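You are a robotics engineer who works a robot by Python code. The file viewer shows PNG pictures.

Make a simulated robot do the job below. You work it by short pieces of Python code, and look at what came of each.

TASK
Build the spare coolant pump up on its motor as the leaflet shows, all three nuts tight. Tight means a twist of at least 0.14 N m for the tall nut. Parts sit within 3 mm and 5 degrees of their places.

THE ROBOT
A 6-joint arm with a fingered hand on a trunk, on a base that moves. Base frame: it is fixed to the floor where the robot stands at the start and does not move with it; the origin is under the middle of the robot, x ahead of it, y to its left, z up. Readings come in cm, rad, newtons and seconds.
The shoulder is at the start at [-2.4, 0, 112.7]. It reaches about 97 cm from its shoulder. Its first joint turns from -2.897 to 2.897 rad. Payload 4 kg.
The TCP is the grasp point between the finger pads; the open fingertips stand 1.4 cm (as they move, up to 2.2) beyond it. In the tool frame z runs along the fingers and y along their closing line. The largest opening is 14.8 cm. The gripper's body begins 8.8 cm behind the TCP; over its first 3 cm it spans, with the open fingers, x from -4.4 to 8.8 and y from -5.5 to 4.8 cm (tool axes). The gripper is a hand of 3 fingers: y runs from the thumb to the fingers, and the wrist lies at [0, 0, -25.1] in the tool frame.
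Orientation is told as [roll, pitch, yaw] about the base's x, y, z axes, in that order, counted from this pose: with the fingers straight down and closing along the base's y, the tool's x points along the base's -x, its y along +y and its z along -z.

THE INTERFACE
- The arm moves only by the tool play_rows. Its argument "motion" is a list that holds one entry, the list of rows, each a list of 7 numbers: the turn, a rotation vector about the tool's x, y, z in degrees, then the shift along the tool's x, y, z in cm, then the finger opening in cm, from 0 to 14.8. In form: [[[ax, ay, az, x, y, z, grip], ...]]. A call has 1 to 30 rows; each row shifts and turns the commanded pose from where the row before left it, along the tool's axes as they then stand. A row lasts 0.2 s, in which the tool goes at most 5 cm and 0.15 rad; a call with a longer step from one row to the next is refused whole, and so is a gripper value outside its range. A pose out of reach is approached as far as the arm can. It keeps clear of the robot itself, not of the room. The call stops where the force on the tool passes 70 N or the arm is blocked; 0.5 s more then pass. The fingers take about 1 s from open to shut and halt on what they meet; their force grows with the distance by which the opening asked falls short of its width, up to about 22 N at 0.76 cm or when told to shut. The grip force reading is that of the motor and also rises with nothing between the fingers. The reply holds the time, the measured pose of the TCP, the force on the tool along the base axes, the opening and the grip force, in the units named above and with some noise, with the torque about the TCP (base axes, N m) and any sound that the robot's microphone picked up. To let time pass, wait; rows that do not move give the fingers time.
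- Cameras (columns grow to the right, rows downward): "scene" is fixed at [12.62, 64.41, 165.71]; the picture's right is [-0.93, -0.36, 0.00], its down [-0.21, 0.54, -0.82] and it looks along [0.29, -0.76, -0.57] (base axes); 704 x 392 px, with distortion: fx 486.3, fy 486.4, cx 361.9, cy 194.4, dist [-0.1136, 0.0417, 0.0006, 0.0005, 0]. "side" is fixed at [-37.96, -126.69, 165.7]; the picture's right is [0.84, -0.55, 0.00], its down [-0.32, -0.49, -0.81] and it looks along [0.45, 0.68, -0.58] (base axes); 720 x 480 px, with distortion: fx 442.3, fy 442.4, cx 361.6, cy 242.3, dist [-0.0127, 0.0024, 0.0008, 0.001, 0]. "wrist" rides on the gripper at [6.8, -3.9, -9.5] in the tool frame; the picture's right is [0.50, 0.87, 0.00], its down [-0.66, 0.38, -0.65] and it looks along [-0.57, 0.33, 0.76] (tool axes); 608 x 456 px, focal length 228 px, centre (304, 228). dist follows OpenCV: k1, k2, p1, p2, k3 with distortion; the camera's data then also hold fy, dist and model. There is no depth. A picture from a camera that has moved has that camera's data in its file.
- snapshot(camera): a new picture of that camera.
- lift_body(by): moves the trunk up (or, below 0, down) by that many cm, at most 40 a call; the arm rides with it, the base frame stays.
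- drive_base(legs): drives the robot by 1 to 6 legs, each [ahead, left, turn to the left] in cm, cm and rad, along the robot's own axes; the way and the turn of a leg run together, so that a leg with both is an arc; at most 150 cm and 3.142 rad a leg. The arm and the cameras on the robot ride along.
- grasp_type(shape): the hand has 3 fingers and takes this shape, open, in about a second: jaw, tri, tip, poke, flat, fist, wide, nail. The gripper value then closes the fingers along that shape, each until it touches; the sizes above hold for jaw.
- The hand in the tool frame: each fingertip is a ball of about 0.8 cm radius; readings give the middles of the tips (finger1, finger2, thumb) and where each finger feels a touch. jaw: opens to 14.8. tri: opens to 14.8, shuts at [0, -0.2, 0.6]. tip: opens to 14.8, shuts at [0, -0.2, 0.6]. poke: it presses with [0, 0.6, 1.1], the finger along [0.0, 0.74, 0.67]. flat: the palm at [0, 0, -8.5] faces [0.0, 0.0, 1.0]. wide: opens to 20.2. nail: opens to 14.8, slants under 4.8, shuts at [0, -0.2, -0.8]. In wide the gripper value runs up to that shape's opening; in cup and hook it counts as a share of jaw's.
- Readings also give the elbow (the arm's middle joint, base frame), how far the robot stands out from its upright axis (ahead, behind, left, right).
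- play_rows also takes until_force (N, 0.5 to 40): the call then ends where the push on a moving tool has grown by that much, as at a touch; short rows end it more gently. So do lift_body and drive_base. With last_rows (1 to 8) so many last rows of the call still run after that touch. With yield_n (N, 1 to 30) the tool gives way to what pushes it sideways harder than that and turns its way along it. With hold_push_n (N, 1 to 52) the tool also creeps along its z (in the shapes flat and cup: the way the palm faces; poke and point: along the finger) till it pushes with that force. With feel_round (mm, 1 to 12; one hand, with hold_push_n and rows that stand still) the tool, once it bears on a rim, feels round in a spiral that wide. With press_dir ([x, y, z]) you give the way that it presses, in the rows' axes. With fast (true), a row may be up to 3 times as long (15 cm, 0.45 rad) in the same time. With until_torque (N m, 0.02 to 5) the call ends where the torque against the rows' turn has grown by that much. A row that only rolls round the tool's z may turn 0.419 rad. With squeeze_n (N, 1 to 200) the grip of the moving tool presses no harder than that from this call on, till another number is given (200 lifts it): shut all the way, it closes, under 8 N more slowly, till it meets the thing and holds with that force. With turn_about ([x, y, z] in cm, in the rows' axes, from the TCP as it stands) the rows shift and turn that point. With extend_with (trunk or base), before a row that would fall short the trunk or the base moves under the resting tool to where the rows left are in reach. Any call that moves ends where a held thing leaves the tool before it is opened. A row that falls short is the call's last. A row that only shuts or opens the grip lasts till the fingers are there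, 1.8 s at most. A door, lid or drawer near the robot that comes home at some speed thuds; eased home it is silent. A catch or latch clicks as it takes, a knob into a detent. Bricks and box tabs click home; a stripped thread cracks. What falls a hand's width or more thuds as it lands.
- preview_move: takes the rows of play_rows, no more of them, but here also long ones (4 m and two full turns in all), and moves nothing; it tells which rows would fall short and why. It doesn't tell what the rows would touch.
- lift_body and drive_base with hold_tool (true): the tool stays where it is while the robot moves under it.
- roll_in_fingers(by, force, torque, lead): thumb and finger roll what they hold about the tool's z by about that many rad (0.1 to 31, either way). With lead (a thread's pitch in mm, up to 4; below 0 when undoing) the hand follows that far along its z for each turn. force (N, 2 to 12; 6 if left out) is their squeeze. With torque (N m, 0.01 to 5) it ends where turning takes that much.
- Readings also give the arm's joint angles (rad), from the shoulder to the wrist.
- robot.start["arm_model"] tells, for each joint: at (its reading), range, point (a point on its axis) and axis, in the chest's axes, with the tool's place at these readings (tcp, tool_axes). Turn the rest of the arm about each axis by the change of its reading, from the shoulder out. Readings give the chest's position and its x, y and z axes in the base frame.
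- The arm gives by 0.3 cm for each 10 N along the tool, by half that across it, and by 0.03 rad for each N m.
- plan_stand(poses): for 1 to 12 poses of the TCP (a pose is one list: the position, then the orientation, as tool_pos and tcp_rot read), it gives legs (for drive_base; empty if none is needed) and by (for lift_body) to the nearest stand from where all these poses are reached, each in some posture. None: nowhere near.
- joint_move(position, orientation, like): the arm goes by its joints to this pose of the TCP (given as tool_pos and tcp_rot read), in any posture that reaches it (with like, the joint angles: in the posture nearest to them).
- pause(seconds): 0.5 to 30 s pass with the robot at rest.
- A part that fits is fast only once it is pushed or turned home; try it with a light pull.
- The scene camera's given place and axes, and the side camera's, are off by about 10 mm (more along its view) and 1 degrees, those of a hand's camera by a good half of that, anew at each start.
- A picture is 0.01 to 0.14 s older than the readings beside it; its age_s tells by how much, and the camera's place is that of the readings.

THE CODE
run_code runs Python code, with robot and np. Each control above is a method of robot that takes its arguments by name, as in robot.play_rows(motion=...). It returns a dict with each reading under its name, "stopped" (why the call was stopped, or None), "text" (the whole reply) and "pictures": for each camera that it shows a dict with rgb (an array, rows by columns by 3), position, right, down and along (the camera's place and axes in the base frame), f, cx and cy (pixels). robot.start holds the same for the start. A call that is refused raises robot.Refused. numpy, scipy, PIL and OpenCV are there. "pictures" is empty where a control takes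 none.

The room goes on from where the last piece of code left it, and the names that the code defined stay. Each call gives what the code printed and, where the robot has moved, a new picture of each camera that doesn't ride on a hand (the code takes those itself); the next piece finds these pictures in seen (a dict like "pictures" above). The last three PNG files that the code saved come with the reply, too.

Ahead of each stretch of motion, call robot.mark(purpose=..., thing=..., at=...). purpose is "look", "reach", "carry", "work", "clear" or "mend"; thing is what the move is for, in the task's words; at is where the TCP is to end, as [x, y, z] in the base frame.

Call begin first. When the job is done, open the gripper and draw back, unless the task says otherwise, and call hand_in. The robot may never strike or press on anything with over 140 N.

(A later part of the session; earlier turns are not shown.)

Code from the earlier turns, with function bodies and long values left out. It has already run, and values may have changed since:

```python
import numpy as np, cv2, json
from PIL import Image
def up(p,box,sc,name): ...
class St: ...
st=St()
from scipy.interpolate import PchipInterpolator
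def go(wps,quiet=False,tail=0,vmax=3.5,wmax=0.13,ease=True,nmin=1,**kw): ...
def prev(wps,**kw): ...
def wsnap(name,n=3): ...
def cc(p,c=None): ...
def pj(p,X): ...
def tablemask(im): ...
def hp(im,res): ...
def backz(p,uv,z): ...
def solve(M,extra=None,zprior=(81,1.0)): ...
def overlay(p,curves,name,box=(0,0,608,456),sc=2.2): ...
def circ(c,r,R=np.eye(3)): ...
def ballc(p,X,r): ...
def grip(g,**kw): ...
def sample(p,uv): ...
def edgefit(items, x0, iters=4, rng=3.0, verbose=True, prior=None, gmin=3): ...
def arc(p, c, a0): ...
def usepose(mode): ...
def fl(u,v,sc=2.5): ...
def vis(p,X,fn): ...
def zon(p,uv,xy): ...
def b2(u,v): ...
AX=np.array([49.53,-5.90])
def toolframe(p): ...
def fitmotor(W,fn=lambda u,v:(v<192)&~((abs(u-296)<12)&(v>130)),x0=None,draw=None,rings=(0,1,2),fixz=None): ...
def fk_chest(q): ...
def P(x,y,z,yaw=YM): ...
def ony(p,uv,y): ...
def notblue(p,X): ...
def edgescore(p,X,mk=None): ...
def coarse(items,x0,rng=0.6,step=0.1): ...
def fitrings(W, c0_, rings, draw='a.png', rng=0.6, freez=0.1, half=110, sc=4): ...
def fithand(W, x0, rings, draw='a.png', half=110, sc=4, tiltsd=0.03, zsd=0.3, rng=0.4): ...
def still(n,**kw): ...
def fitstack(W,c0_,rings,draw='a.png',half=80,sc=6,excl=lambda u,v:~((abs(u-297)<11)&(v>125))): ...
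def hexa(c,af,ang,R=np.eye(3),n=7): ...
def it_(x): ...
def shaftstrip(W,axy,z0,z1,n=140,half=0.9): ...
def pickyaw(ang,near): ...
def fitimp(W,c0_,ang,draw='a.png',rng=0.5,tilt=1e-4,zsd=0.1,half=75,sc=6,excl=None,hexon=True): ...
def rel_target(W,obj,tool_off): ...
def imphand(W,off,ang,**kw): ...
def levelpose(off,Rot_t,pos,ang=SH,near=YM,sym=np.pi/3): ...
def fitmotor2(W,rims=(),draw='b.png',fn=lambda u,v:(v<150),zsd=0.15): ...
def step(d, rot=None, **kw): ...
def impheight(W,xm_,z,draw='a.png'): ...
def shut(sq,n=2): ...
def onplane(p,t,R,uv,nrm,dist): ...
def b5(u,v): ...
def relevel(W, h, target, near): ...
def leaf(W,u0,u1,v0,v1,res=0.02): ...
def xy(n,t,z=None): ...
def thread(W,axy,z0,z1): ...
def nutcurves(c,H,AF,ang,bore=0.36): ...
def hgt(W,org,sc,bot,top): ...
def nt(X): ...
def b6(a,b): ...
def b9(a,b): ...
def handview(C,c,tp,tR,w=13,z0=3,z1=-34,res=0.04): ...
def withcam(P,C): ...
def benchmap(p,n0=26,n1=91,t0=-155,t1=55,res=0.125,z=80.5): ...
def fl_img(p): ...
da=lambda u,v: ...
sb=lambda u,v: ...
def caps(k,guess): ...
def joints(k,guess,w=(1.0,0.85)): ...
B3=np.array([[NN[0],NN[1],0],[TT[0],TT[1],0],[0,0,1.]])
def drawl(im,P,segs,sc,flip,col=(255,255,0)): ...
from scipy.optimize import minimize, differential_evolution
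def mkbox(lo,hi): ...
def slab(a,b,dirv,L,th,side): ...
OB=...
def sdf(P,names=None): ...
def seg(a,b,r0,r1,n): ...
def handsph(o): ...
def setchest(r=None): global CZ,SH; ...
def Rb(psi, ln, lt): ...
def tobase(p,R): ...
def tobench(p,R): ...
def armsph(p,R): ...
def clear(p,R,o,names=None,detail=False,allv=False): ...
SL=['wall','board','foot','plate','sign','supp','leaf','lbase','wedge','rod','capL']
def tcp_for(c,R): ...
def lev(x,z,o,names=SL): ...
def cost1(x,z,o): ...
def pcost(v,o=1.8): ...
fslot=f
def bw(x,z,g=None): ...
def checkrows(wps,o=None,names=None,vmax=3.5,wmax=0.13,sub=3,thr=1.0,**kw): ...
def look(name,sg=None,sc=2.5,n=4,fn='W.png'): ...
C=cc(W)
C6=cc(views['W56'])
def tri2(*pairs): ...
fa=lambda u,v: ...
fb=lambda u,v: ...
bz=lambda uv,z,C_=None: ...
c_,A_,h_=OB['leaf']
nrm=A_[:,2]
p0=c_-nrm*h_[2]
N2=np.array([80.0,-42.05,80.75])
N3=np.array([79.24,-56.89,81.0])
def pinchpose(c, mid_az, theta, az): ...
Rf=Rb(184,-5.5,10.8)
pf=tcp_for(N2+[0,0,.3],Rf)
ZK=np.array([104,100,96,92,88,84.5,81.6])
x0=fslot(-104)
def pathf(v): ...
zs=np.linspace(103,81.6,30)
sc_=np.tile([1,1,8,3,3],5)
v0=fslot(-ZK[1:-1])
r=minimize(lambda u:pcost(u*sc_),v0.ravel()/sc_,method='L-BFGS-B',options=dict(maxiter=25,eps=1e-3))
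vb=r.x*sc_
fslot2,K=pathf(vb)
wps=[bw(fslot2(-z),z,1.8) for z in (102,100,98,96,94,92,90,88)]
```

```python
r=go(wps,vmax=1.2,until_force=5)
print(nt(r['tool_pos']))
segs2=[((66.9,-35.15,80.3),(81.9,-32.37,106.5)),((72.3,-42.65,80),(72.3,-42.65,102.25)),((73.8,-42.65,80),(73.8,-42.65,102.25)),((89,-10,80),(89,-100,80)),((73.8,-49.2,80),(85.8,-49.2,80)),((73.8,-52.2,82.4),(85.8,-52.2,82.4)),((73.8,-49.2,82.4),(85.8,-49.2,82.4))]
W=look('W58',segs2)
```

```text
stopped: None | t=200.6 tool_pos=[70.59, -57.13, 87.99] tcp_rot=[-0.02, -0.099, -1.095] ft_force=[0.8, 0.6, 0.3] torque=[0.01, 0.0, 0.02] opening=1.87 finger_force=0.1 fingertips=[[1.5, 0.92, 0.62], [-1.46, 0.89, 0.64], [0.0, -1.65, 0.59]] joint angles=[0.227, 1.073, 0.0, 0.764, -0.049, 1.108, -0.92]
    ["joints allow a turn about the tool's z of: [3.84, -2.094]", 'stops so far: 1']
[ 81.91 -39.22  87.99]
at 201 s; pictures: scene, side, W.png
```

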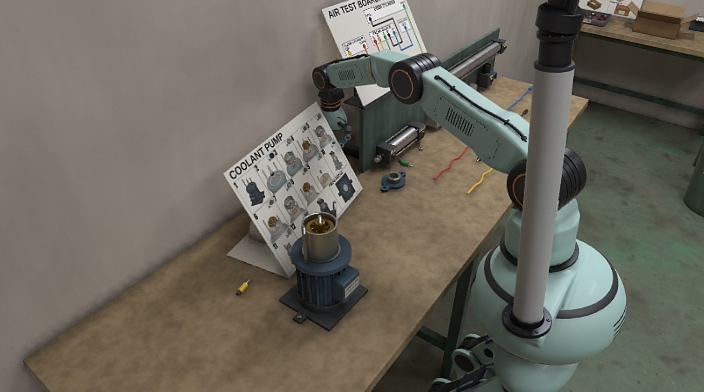

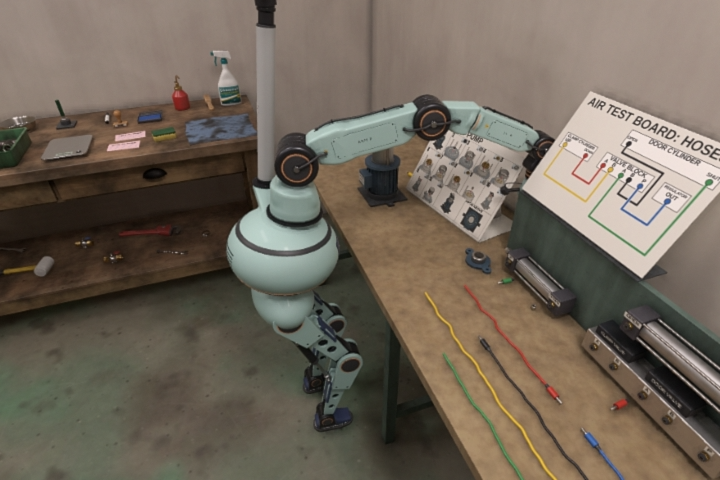

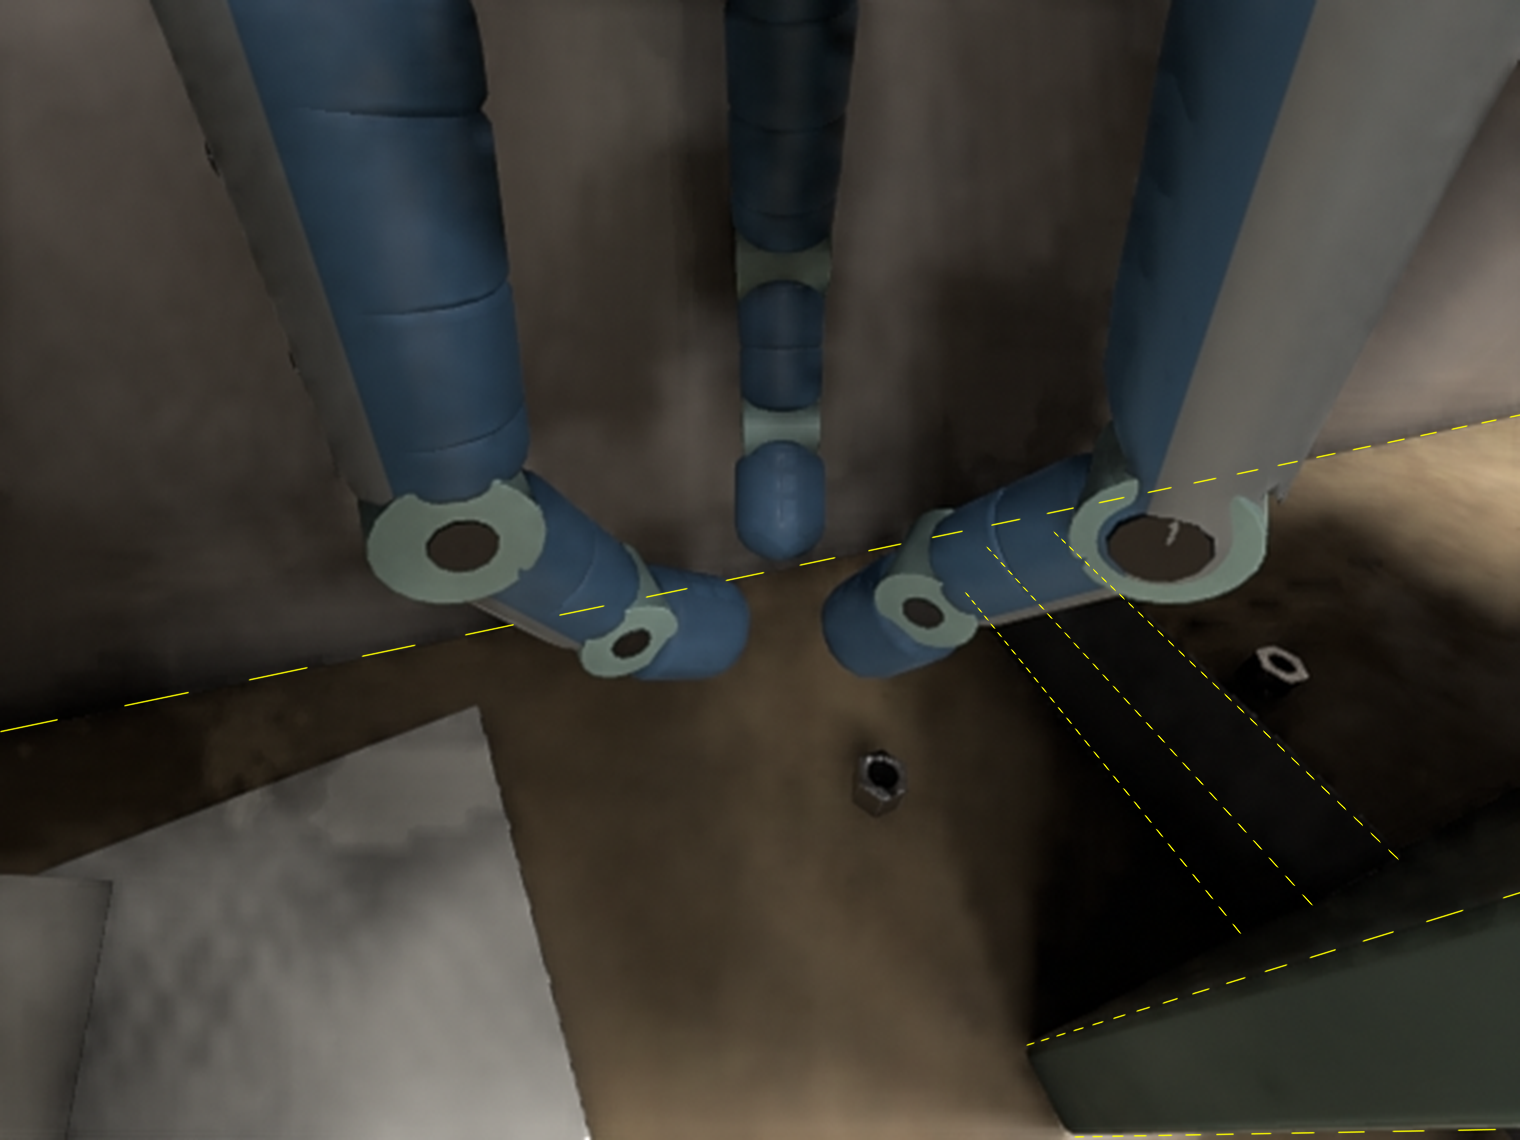

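```python
W=wsnap('W58',12);usepose('pic');C=cc(W)
def nutedges(c,phi,h=1.2,af=1.3,R=np.eye(3)):
    # c: centre of the bottom face (base frame); phi: azimuth of a corner (deg, base frame)
    a=np.radians(phi+60*np.arange(7));v=np.c_[np.cos(a),np.sin(a),np.zeros(7)]*af/np.sqrt(3);E=[]
    for i in range(6):
        E+=[(v[i],v[i+1]),(v[i]+[0,0,h],v[i+1]+[0,0,h]),(v[i],v[i]+[0,0,h])]
    return [(np.array(c)+R@a_,np.array(c)+R@b_) for a_,b_ in E]
def nutview(W,c,phi,h=1.2,half=22,size=700,gam=0.6,R=np.eye(3),af=1.3,draw=True):
    C=cc(W);uv=pj(C,np.array(c)+R@[0,0,h/2])[0][0];u0,v0=int(round(uv[0]))-half,int(round(uv[1]))-half;s=size/(2*half)
    im=np.array(Image.fromarray(W['rgb']).crop((u0,v0,u0+2*half,v0+2*half)).resize((size,size),Image.BICUBIC));im=(255*(im/255.)**gam).astype(np.uint8)
    if draw:
      for a,b in nutedges(c,phi,h,af,R):
        q=(pj(C,np.array([a,b]))[0]-[u0,v0]+.5)*s-.5;cv2.line(im,tuple(int(x*8) for x in q[0]),tuple(int(x*8) for x in q[1]),(255,255,0),1,cv2.LINE_AA,3)
    return np.ascontiguousarray(im[::-1,::-1])
n2=backz(C,fl(883,774),81.2)[0];n3=backz(C,fl(1282,666),81.2)[0];print(nt(n2),nt(n3))
Image.fromarray(np.vstack([np.hstack([nutview(W,n2-[0,0,1.2],35-13.4,draw=d),nutview(W,n3-[0,0,1.2],40-13.4,draw=d)]) for d in (False,True)])).save('a.png')
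```

```text
[ 79.82 -42.07  81.2 ] [ 79.04 -56.61  81.2 ]
at 201 s; pictures: a.png
```

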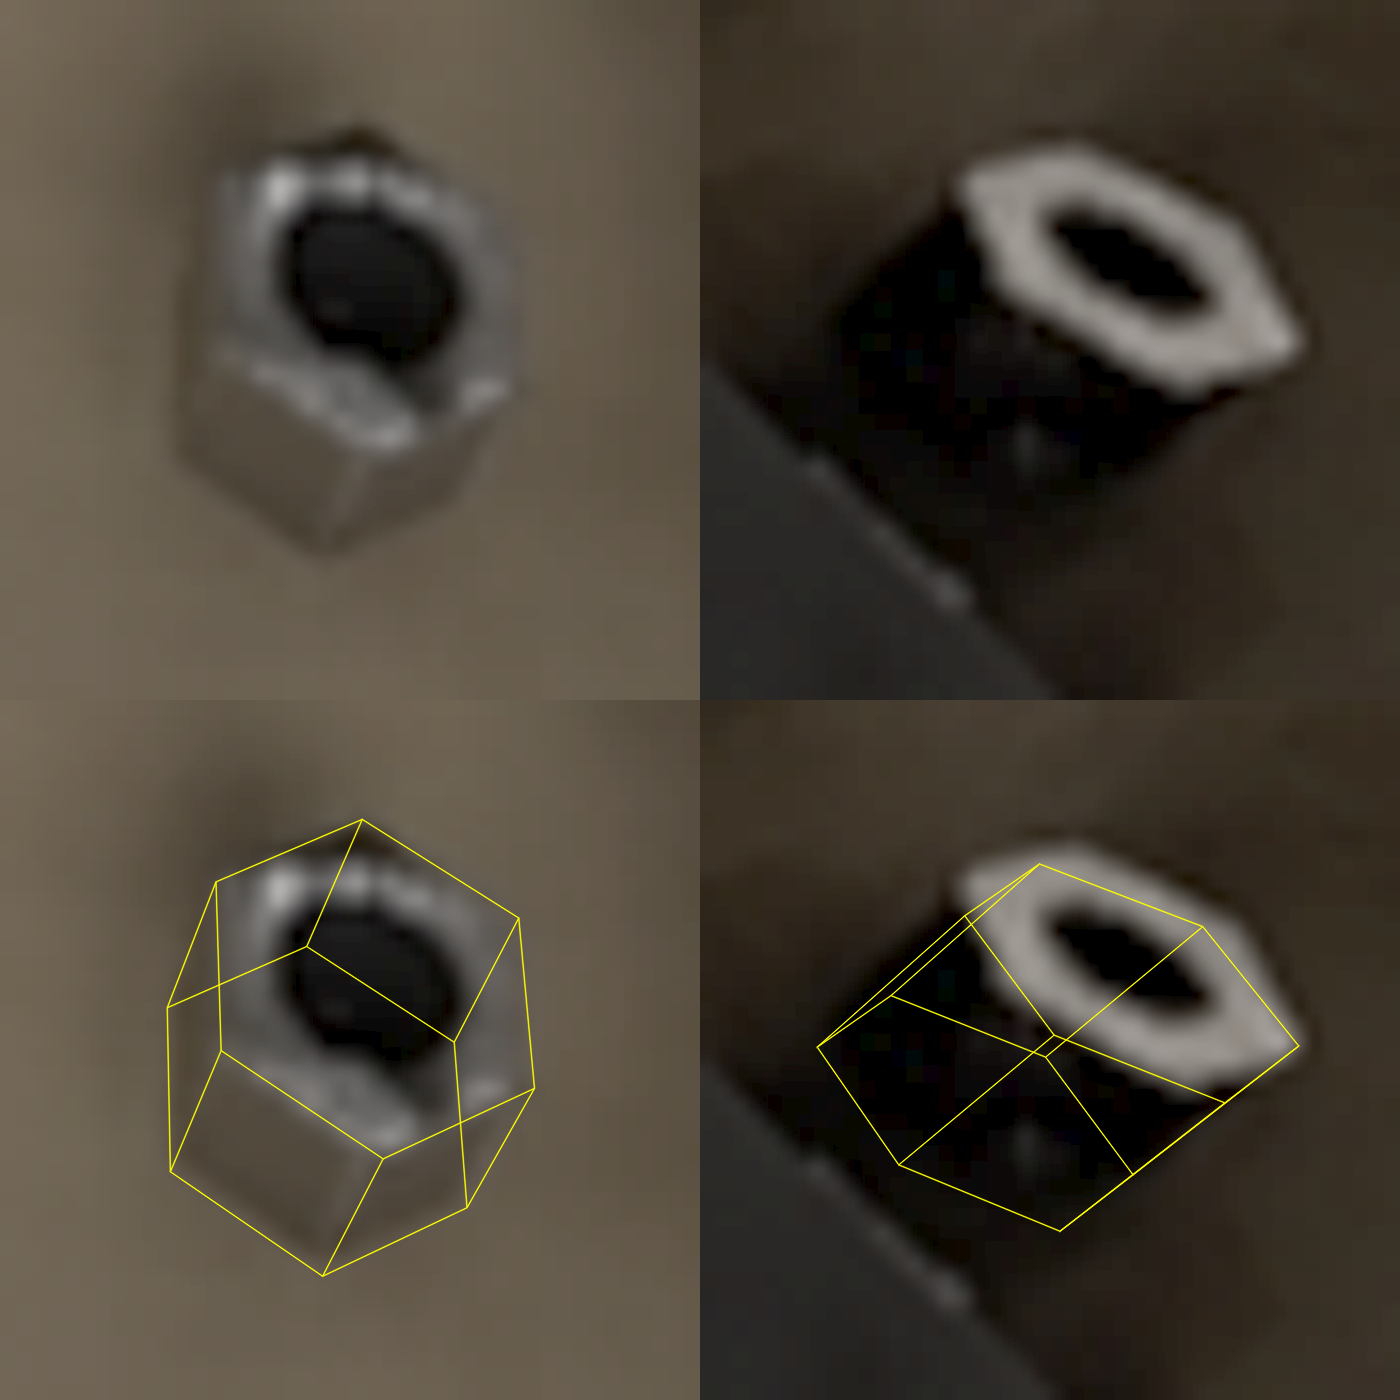

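```python
N2=np.array([79.84,-42.07,81.24])
Rf=Rb(184,-5.5,10.8);pf=tcp_for(N2,Rf);print(pf)
wps=[bw(fslot2(-86),86,2.0),bw([80.3,-40.9,175,-6,8.8],84.3,2.15),(*tobase(pf+[0,0.1,1.3],Rb(183,-5.5,10.4)),2.15),(*tobase(pf,Rf),2.15)]
checkrows(wps,names=SL,vmax=1.0)
r=go(wps[:3],vmax=1.0,until_force=4)
W=look('W59',segs2);C=cc(W);print(nt(r['tool_pos']),pf+[0,0.1,1.3])
```

```text
[ 79.79 -41.97  81.78]
9 rows; min 0.65 row 6 [ 79.9 -41.6  83.4] ([(0.65, 'plate', 'neck')], np.float64(66.7))
stopped: None | t=203.5 tool_pos=[67.97, -59.27, 83.17] tcp_rot=[-0.119, -0.169, -0.696] ft_force=[-0.5, -0.1, 0.6] torque=[-0.02, -0.01, -0.02] opening=2.01 finger_force=0.0 fingertips=[[1.57, 0.9, 0.6], [-1.62, 0.93, 0.63], [0.01, -1.81, 0.66]] joint angles=[0.243, 1.038, 0.0, 1.002, -0.161, 0.843, -1.248]
    ["joints allow a turn about the tool's z of: [4.189, -1.745]", 'stops so far: 1']
[ 79.86 -41.9   83.17] [ 79.79 -41.87  83.08]
at 204 s; pictures: scene, side, W.png
```

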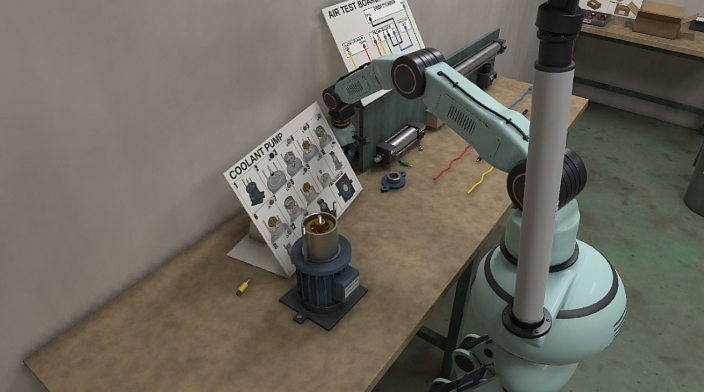

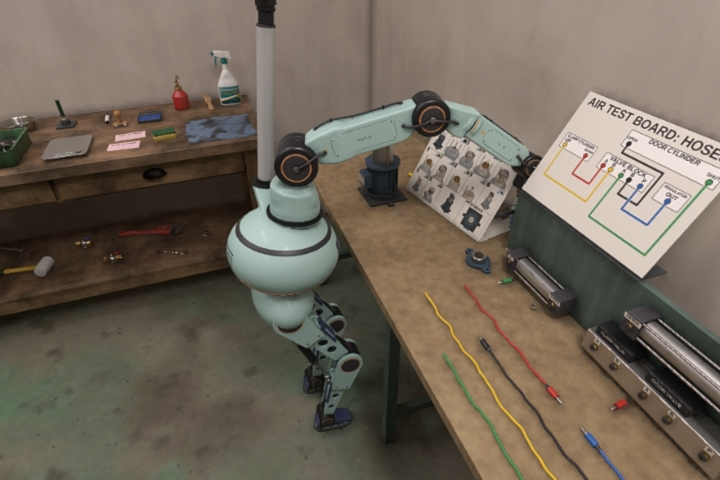

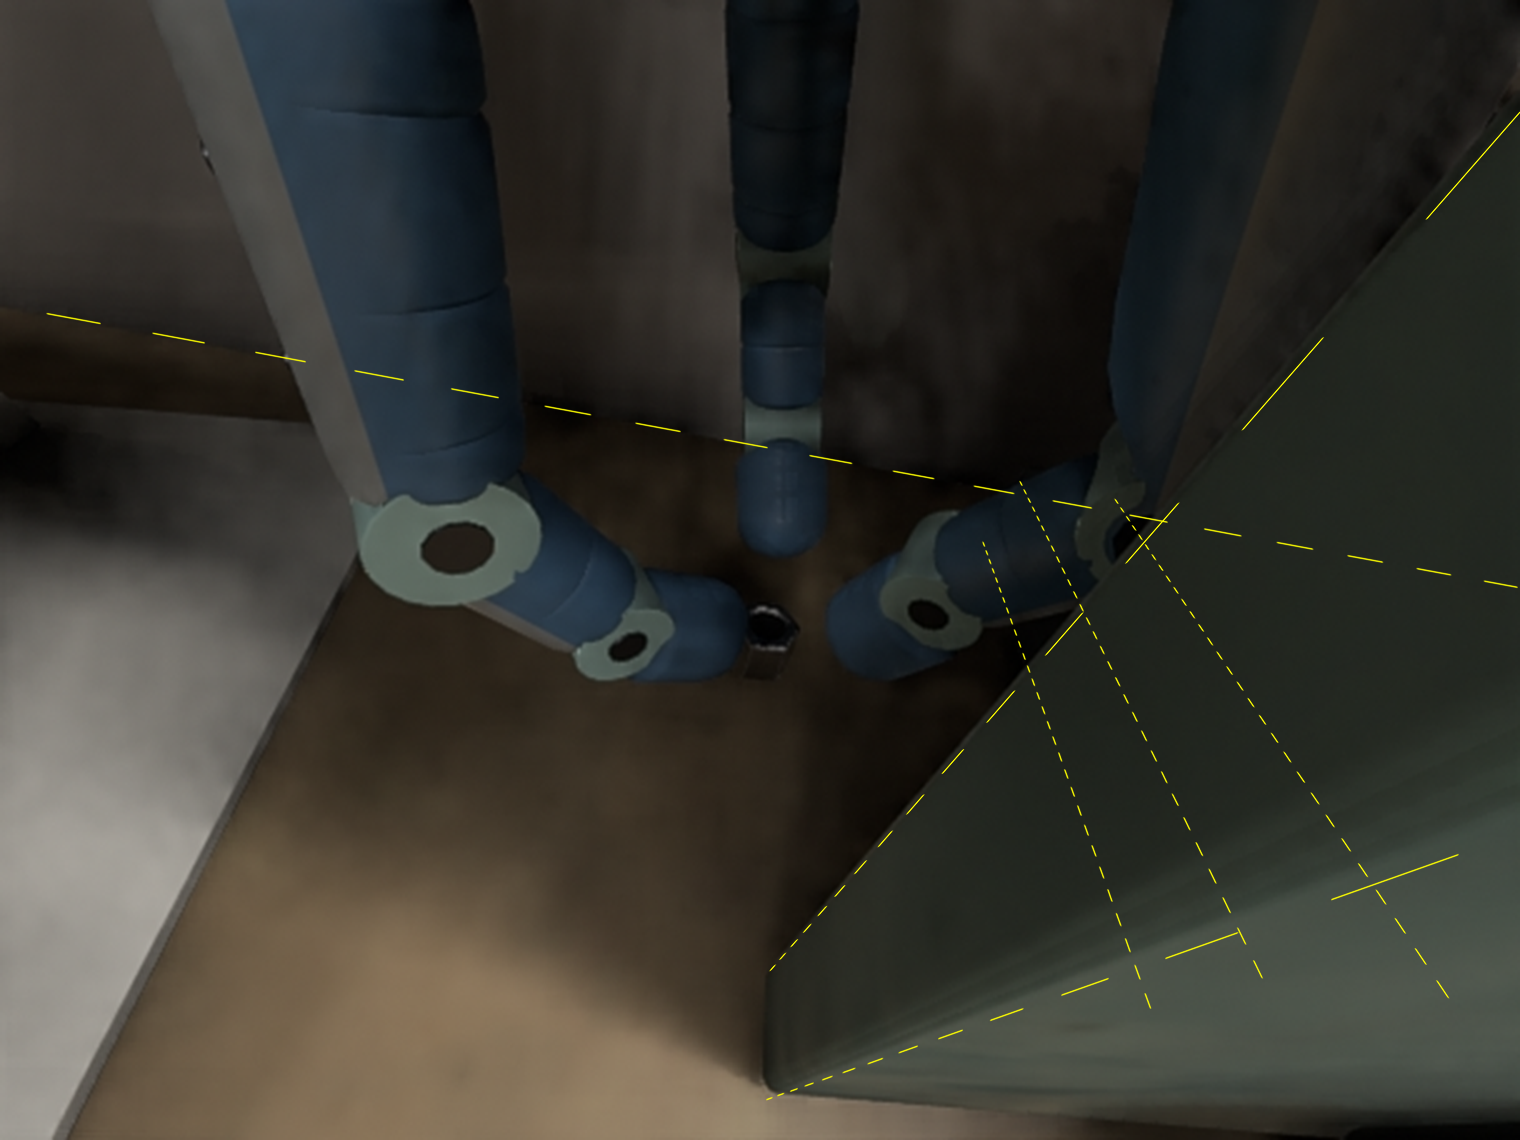

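```python
n2=backz(C,fl(770,627),81.1)[0];tp,tR=toolframe(W);print(nt(n2),nt(tp),nt(st.p))
Image.fromarray(np.hstack([nutview(W,n2-[0,0,1.1],35-13.4,h=1.1,draw=d,half=26) for d in (False,True)])).save('a.png')
print([nt(tp+tR@t) for t in W['tips']])
```

```text
[ 79.91 -42.23  81.1 ] [ 79.89 -42.13  83.09] [ 79.79 -41.87  83.08]
[array([ 78.97, -40.76,  82.13]), array([ 81.81, -42.13,  82.63]), array([ 79.12, -43.84,  82.66])]
at 204 s; pictures: a.png
```

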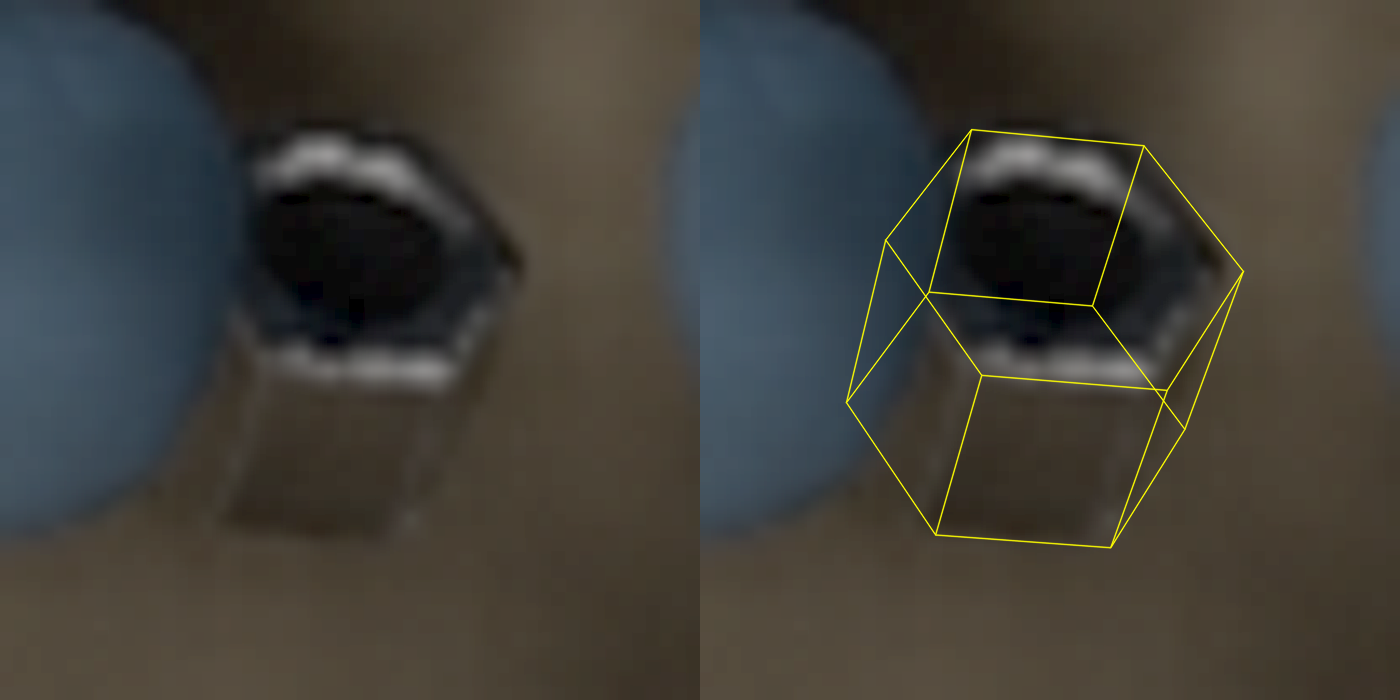

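```python
r=go([(st.p+np.array([-0.03,0.03,-1.32])@B3,Rf_b:=tobase(pf,Rb(183,-5.5,10.6))[1],None)],vmax=0.6,until_force=3)
r=shut(2.5,3)
W=look('W60');print(nt(r['tool_pos']))
```

```text
stopped: None | t=204.7 tool_pos=[67.92, -59.18, 81.83] tcp_rot=[-0.119, -0.168, -0.697] ft_force=[0.5, 0.2, 0.2] torque=[0.04, 0.0, -0.01] opening=2.01 finger_force=0.0 fingertips=[[1.57, 0.9, 0.6], [-1.62, 0.93, 0.63], [0.01, -1.81, 0.66]] joint angles=[0.241, 1.061, 0.0, 0.998, -0.164, 0.826, -1.241]
    ["joints allow a turn about the tool's z of: [4.189, -1.745]", 'stops so far: 1']
stopped: None | t=205.9 tool_pos=[67.92, -59.19, 81.85] tcp_rot=[-0.119, -0.169, -0.697] ft_force=[0.5, 1.1, 0.2] torque=[-0.01, 0.01, 0.0] opening=0.94 finger_force=2.2 fingertips=[[1.16, 0.64, 0.46], [-1.16, 0.58, 0.67], [-0.06, -1.29, 0.59]] joint angles=[0.241, 1.059, 0.0, 0.998, -0.164, 0.826, -1.241]
    ['mean force: [-0.15, 0.2, 0.74]', 'touch: [[0.66, 0.47, 0.68], [-0.59, 0.28, 0.79], [-0.07, -0.58, 0.66]]', "joints allow a turn about the tool's z of: [4.189, -1.745]", 'stops so far: 1']
[ 79.79 -41.84  81.85]
at 206 s; pictures: scene, side, W.png
```

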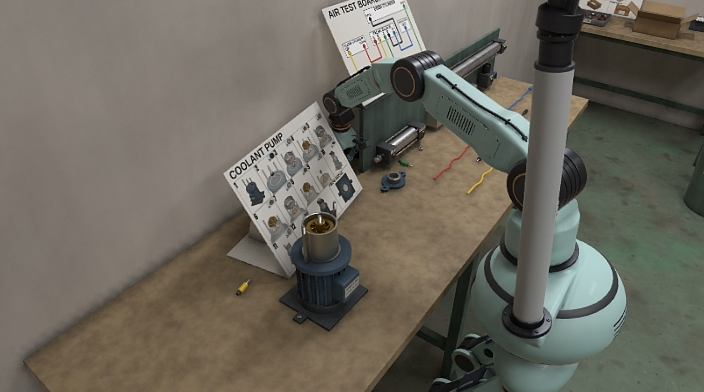

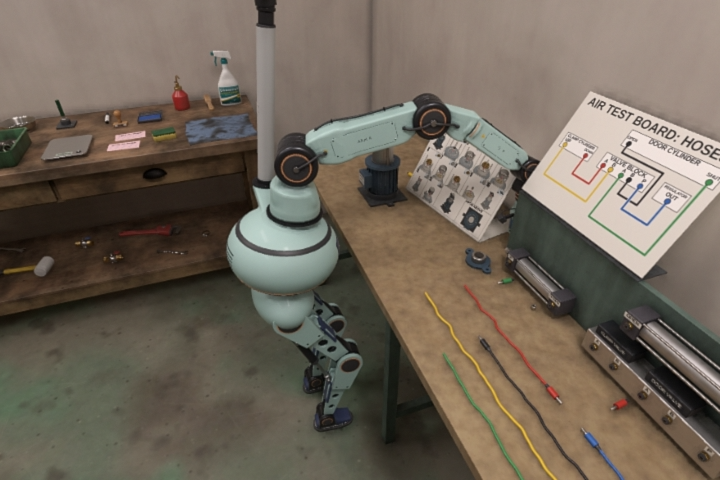

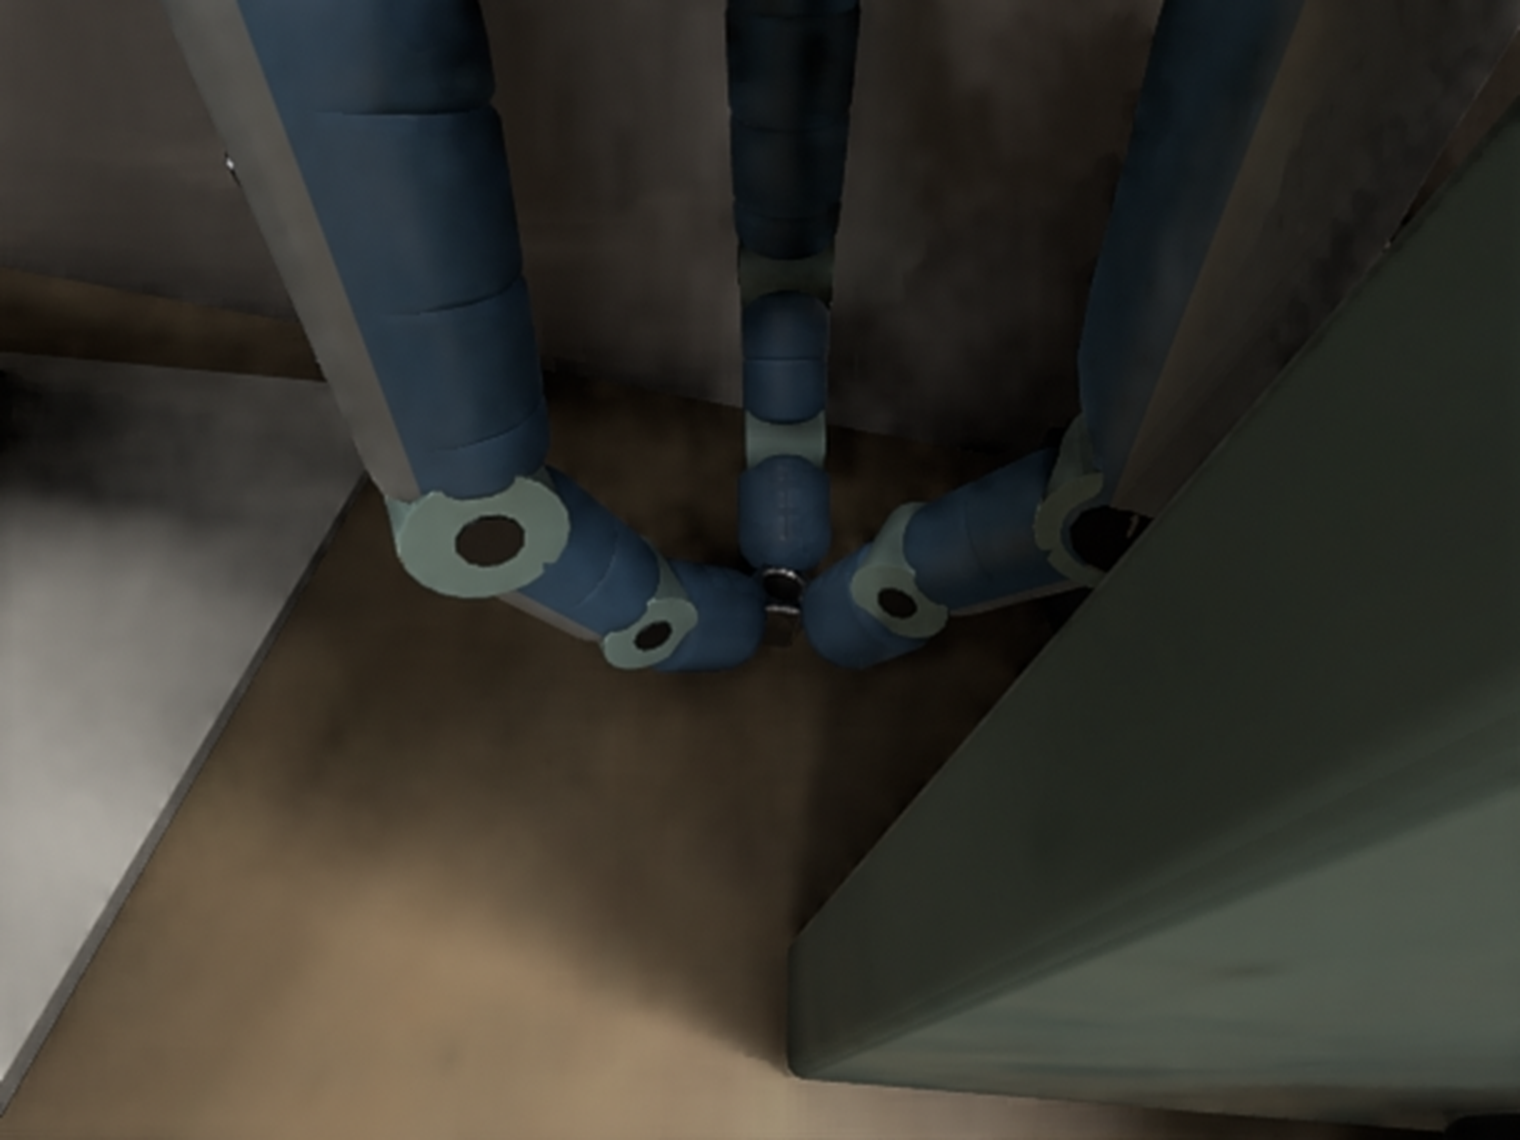

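```python
robot.mark(purpose='carry',thing='tall nut',at=[float(AX[0]),float(AX[1]),105.3])
wps=[bw([79.7,-39.7,183,-2.7,5.2],81.55,0),bw([79.5,-37.65,183,0,0],81.36,0)]
checkrows(wps,names=SL,vmax=0.8,wmax=0.04,o=1.1)
r=go(wps,vmax=0.8,wmax=0.04,until_force=8,tail=2)
W=look('W61');print(nt(r['tool_pos']))
up(np.ascontiguousarray((255*(W['rgb'][::-1,::-1]/255.)**.6).astype(np.uint8)),(272,200,352,280),10,'a.png')
```

```text
7 rows; min 0.78 row 6 [ 79.5 -37.6  81.4] ([(0.78, 'leaf', 'hous'), (0.95, 'leaf', 'neck')], np.float64(68.9))
stopped: None | t=208.3 tool_pos=[68.58, -55.11, 81.54] tcp_rot=[-0.003, -0.002, -0.7] ft_force=[-0.4, 0.7, 2.2] torque=[0.02, 0.01, 0.03] opening=1.23 finger_force=3.1 fingertips=[[1.16, 0.64, 0.46], [-1.13, 0.65, 0.47], [-0.03, -1.23, 0.5]] joint angles=[0.239, 1.133, 0.0, 0.836, 0.033, 1.045, -1.368]
    ['mean force: [0.05, 0.06, 3.05]', 'touch: [[0.63, 0.29, 0.53], [-0.56, 0.31, 0.61], [-0.11, -0.59, 0.49]]', "joints allow a turn about the tool's z of: [4.363, -1.571]", 'stops so far: 1']
[ 79.48 -37.72  81.54]
at 208 s; pictures: scene, side, W.png, a.png
```

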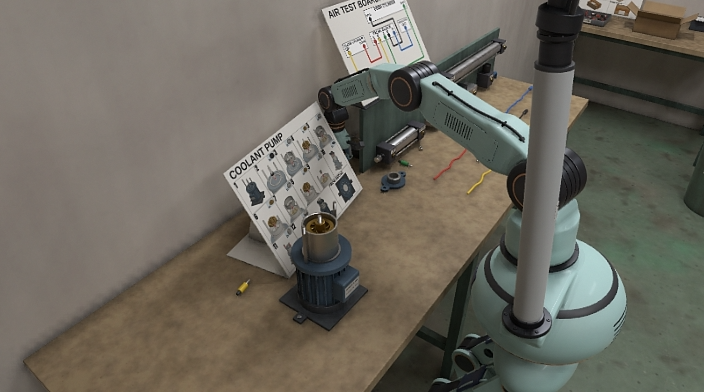

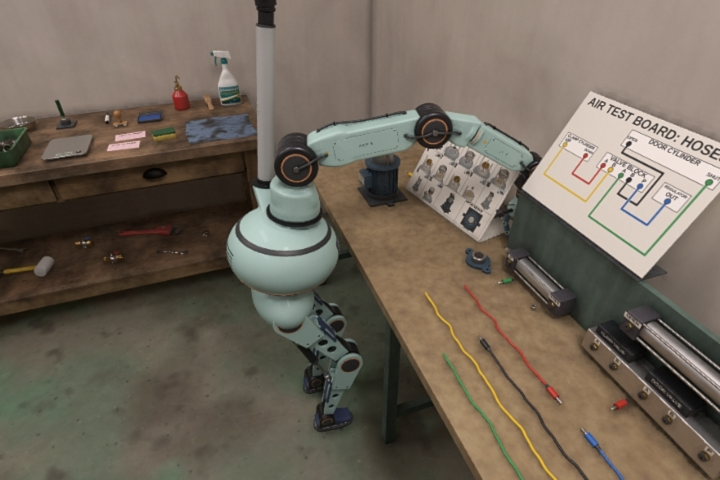

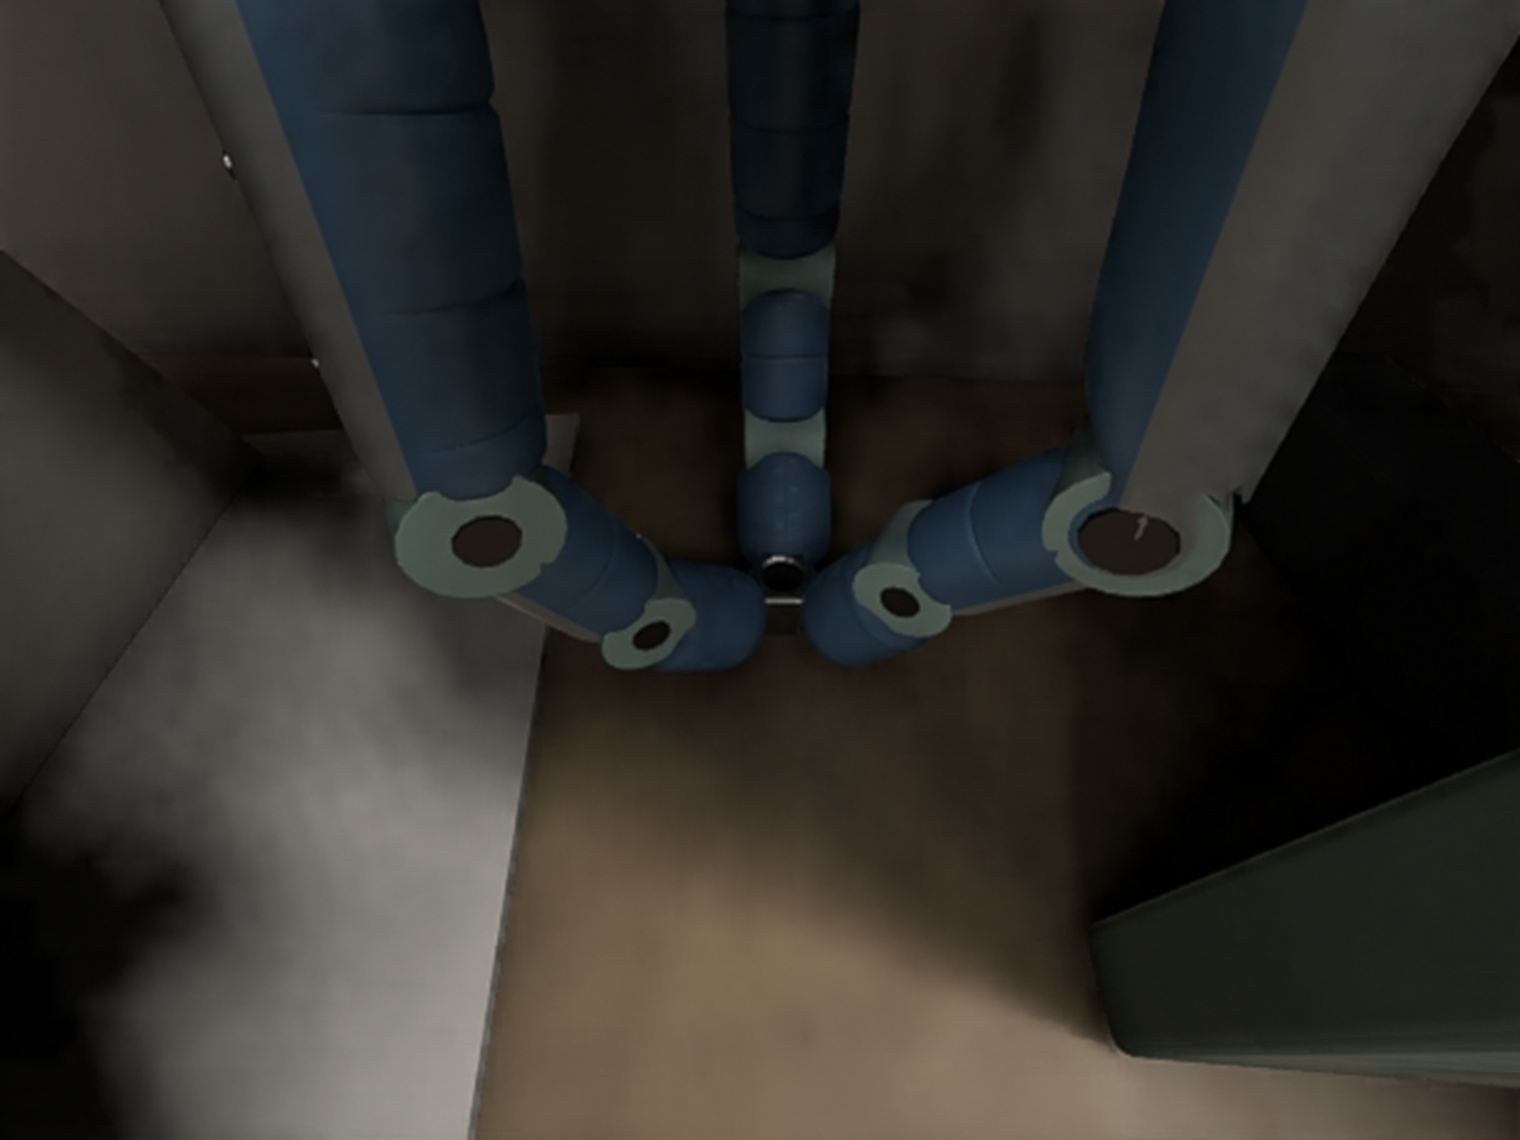

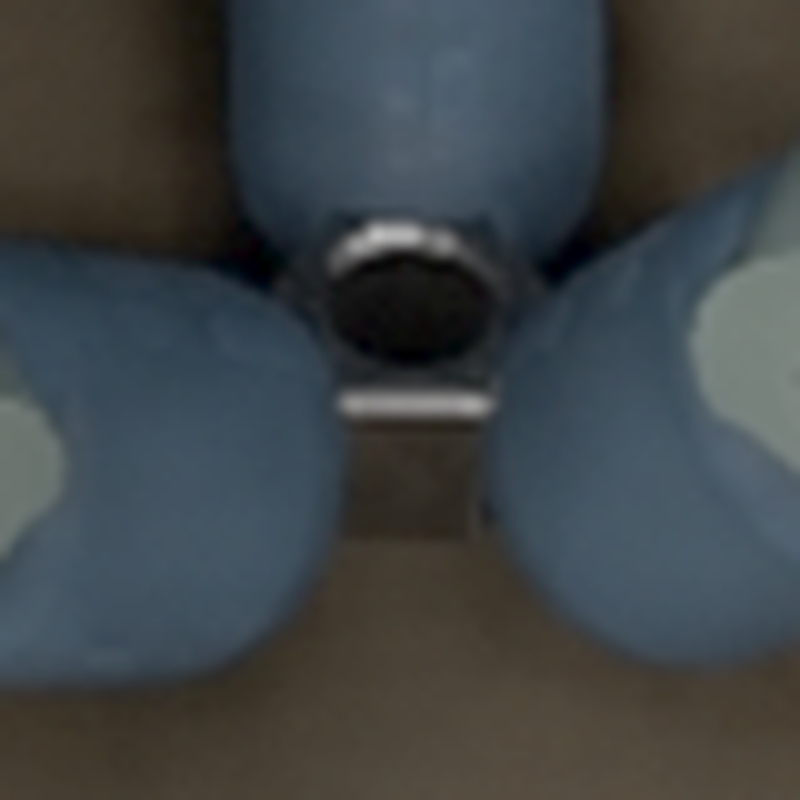

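```python
r=step([0,0,-0.35],until_force=7,nmin=2,tail=2)
r=shut(7,2)
W=look('W62');print(nt(r['tool_pos']),nt(st.p))
up(np.ascontiguousarray((255*(W['rgb'][::-1,::-1]/255.)**.6).astype(np.uint8)),(272,200,352,280),10,'W.png')
```

```text
stopped: None | t=209.3 tool_pos=[68.58, -55.12, 81.51] tcp_rot=[-0.003, -0.004, -0.7] ft_force=[0.3, -0.4, 6.7] torque=[0.01, 0.02, 0.0] opening=1.26 finger_force=2.6 fingertips=[[1.16, 0.64, 0.46], [-1.13, 0.65, 0.47], [-0.03, -1.23, 0.5]] joint angles=[0.239, 1.133, 0.0, 0.836, 0.033, 1.042, -1.368]
    ['mean force: [0.73, 0.38, 5.98]', 'touch: [[0.72, 0.46, 0.6], [-0.69, 0.42, 0.86], [0.09, -0.86, 0.95]]', "joints allow a turn about the tool's z of: [4.363, -1.571]", 'stops so far: 1']
stopped: None | t=209.9 tool_pos=[68.57, -55.14, 81.53] tcp_rot=[-0.003, -0.004, -0.7] ft_force=[-0.7, -0.1, 6.8] torque=[-0.03, -0.01, 0.0] opening=1.04 finger_force=6.8 fingertips=[[1.09, 0.63, 0.54], [-1.13, 0.65, 0.47], [-0.03, -1.23, 0.5]] joint angles=[0.239, 1.133, 0.0, 0.836, 0.031, 1.042, -1.367]
    ['mean force: [0.0, -0.31, 6.87]', 'touch: [[0.6, 0.51, 0.58], [-0.61, 0.44, 0.81], [-0.03, -0.75, 0.79]]', "joints allow a turn about the tool's z of: [4.363, -1.571]", 'stops so far: 1']
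[ 79.48 -37.75  81.53] [ 79.5  -37.65  81.01]
at 210 s; pictures: scene, side, W.png
```

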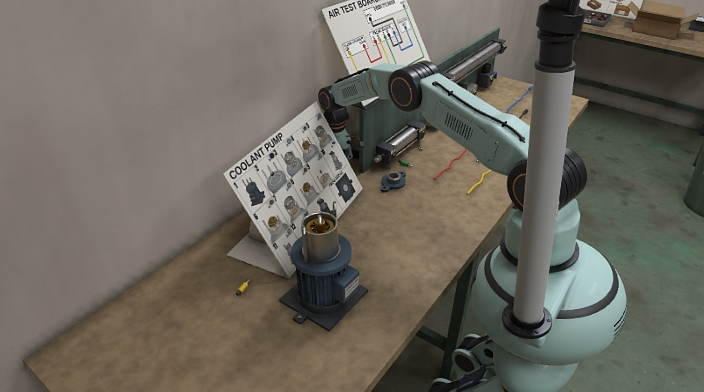

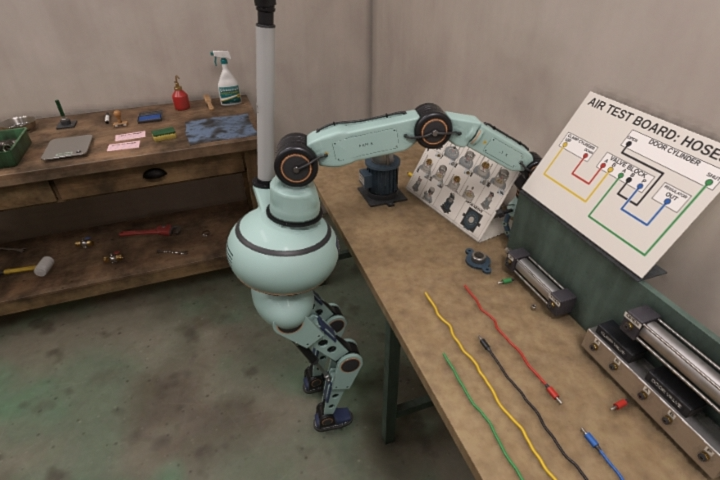

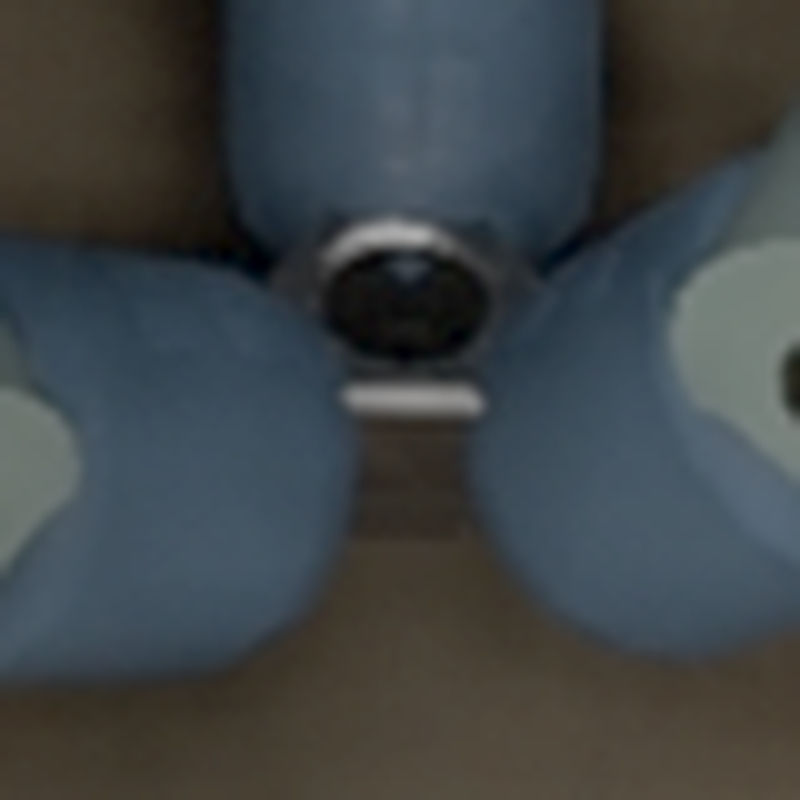

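```python
wps=[bw([79.6,-37.7,182,0,0],82.5,0),bw([80.6,-38.1,172,-1.5,1.8],85,0),bw([81.9,-38.8,160.3,-2.6,4.2],88,0)]+[bw(fslot2(-z),z,0) for z in (90,92,94,96,98,100,102,104)]
checkrows(wps,names=SL,vmax=1.2,o=1.1)
r=go(wps,vmax=1.2,until_force=12,ease=True)
W=look('W63')
```

```text
22 rows; min 0.75 row 0 [ 79.5 -37.7  81.2] ([(0.75, 'leaf', 'hous'), (0.95, 'leaf', 'neck')], np.float64(68.9))
stopped: None | t=220.0 tool_pos=[71.2, -56.75, 103.99] tcp_rot=[0.059, -0.158, -1.645] ft_force=[-0.2, -0.8, 0.1] torque=[-0.03, -0.02, 0.04] opening=0.94 finger_force=4.7 fingertips=[[1.09, 0.63, 0.54], [-1.14, 0.58, 0.58], [0.0, -1.15, 0.59]] joint angles=[0.206, 0.908, 0.0, 0.635, -0.101, 1.358, -0.36]
    ['touch: [[0.58, 0.27, 0.61], [-0.6, 0.26, 0.59], [-0.02, -0.59, 0.57]]', "joints allow a turn about the tool's z of: [3.316, -2.618]", 'stops so far: 1']
at 220 s; pictures: scene, side, W.png
```

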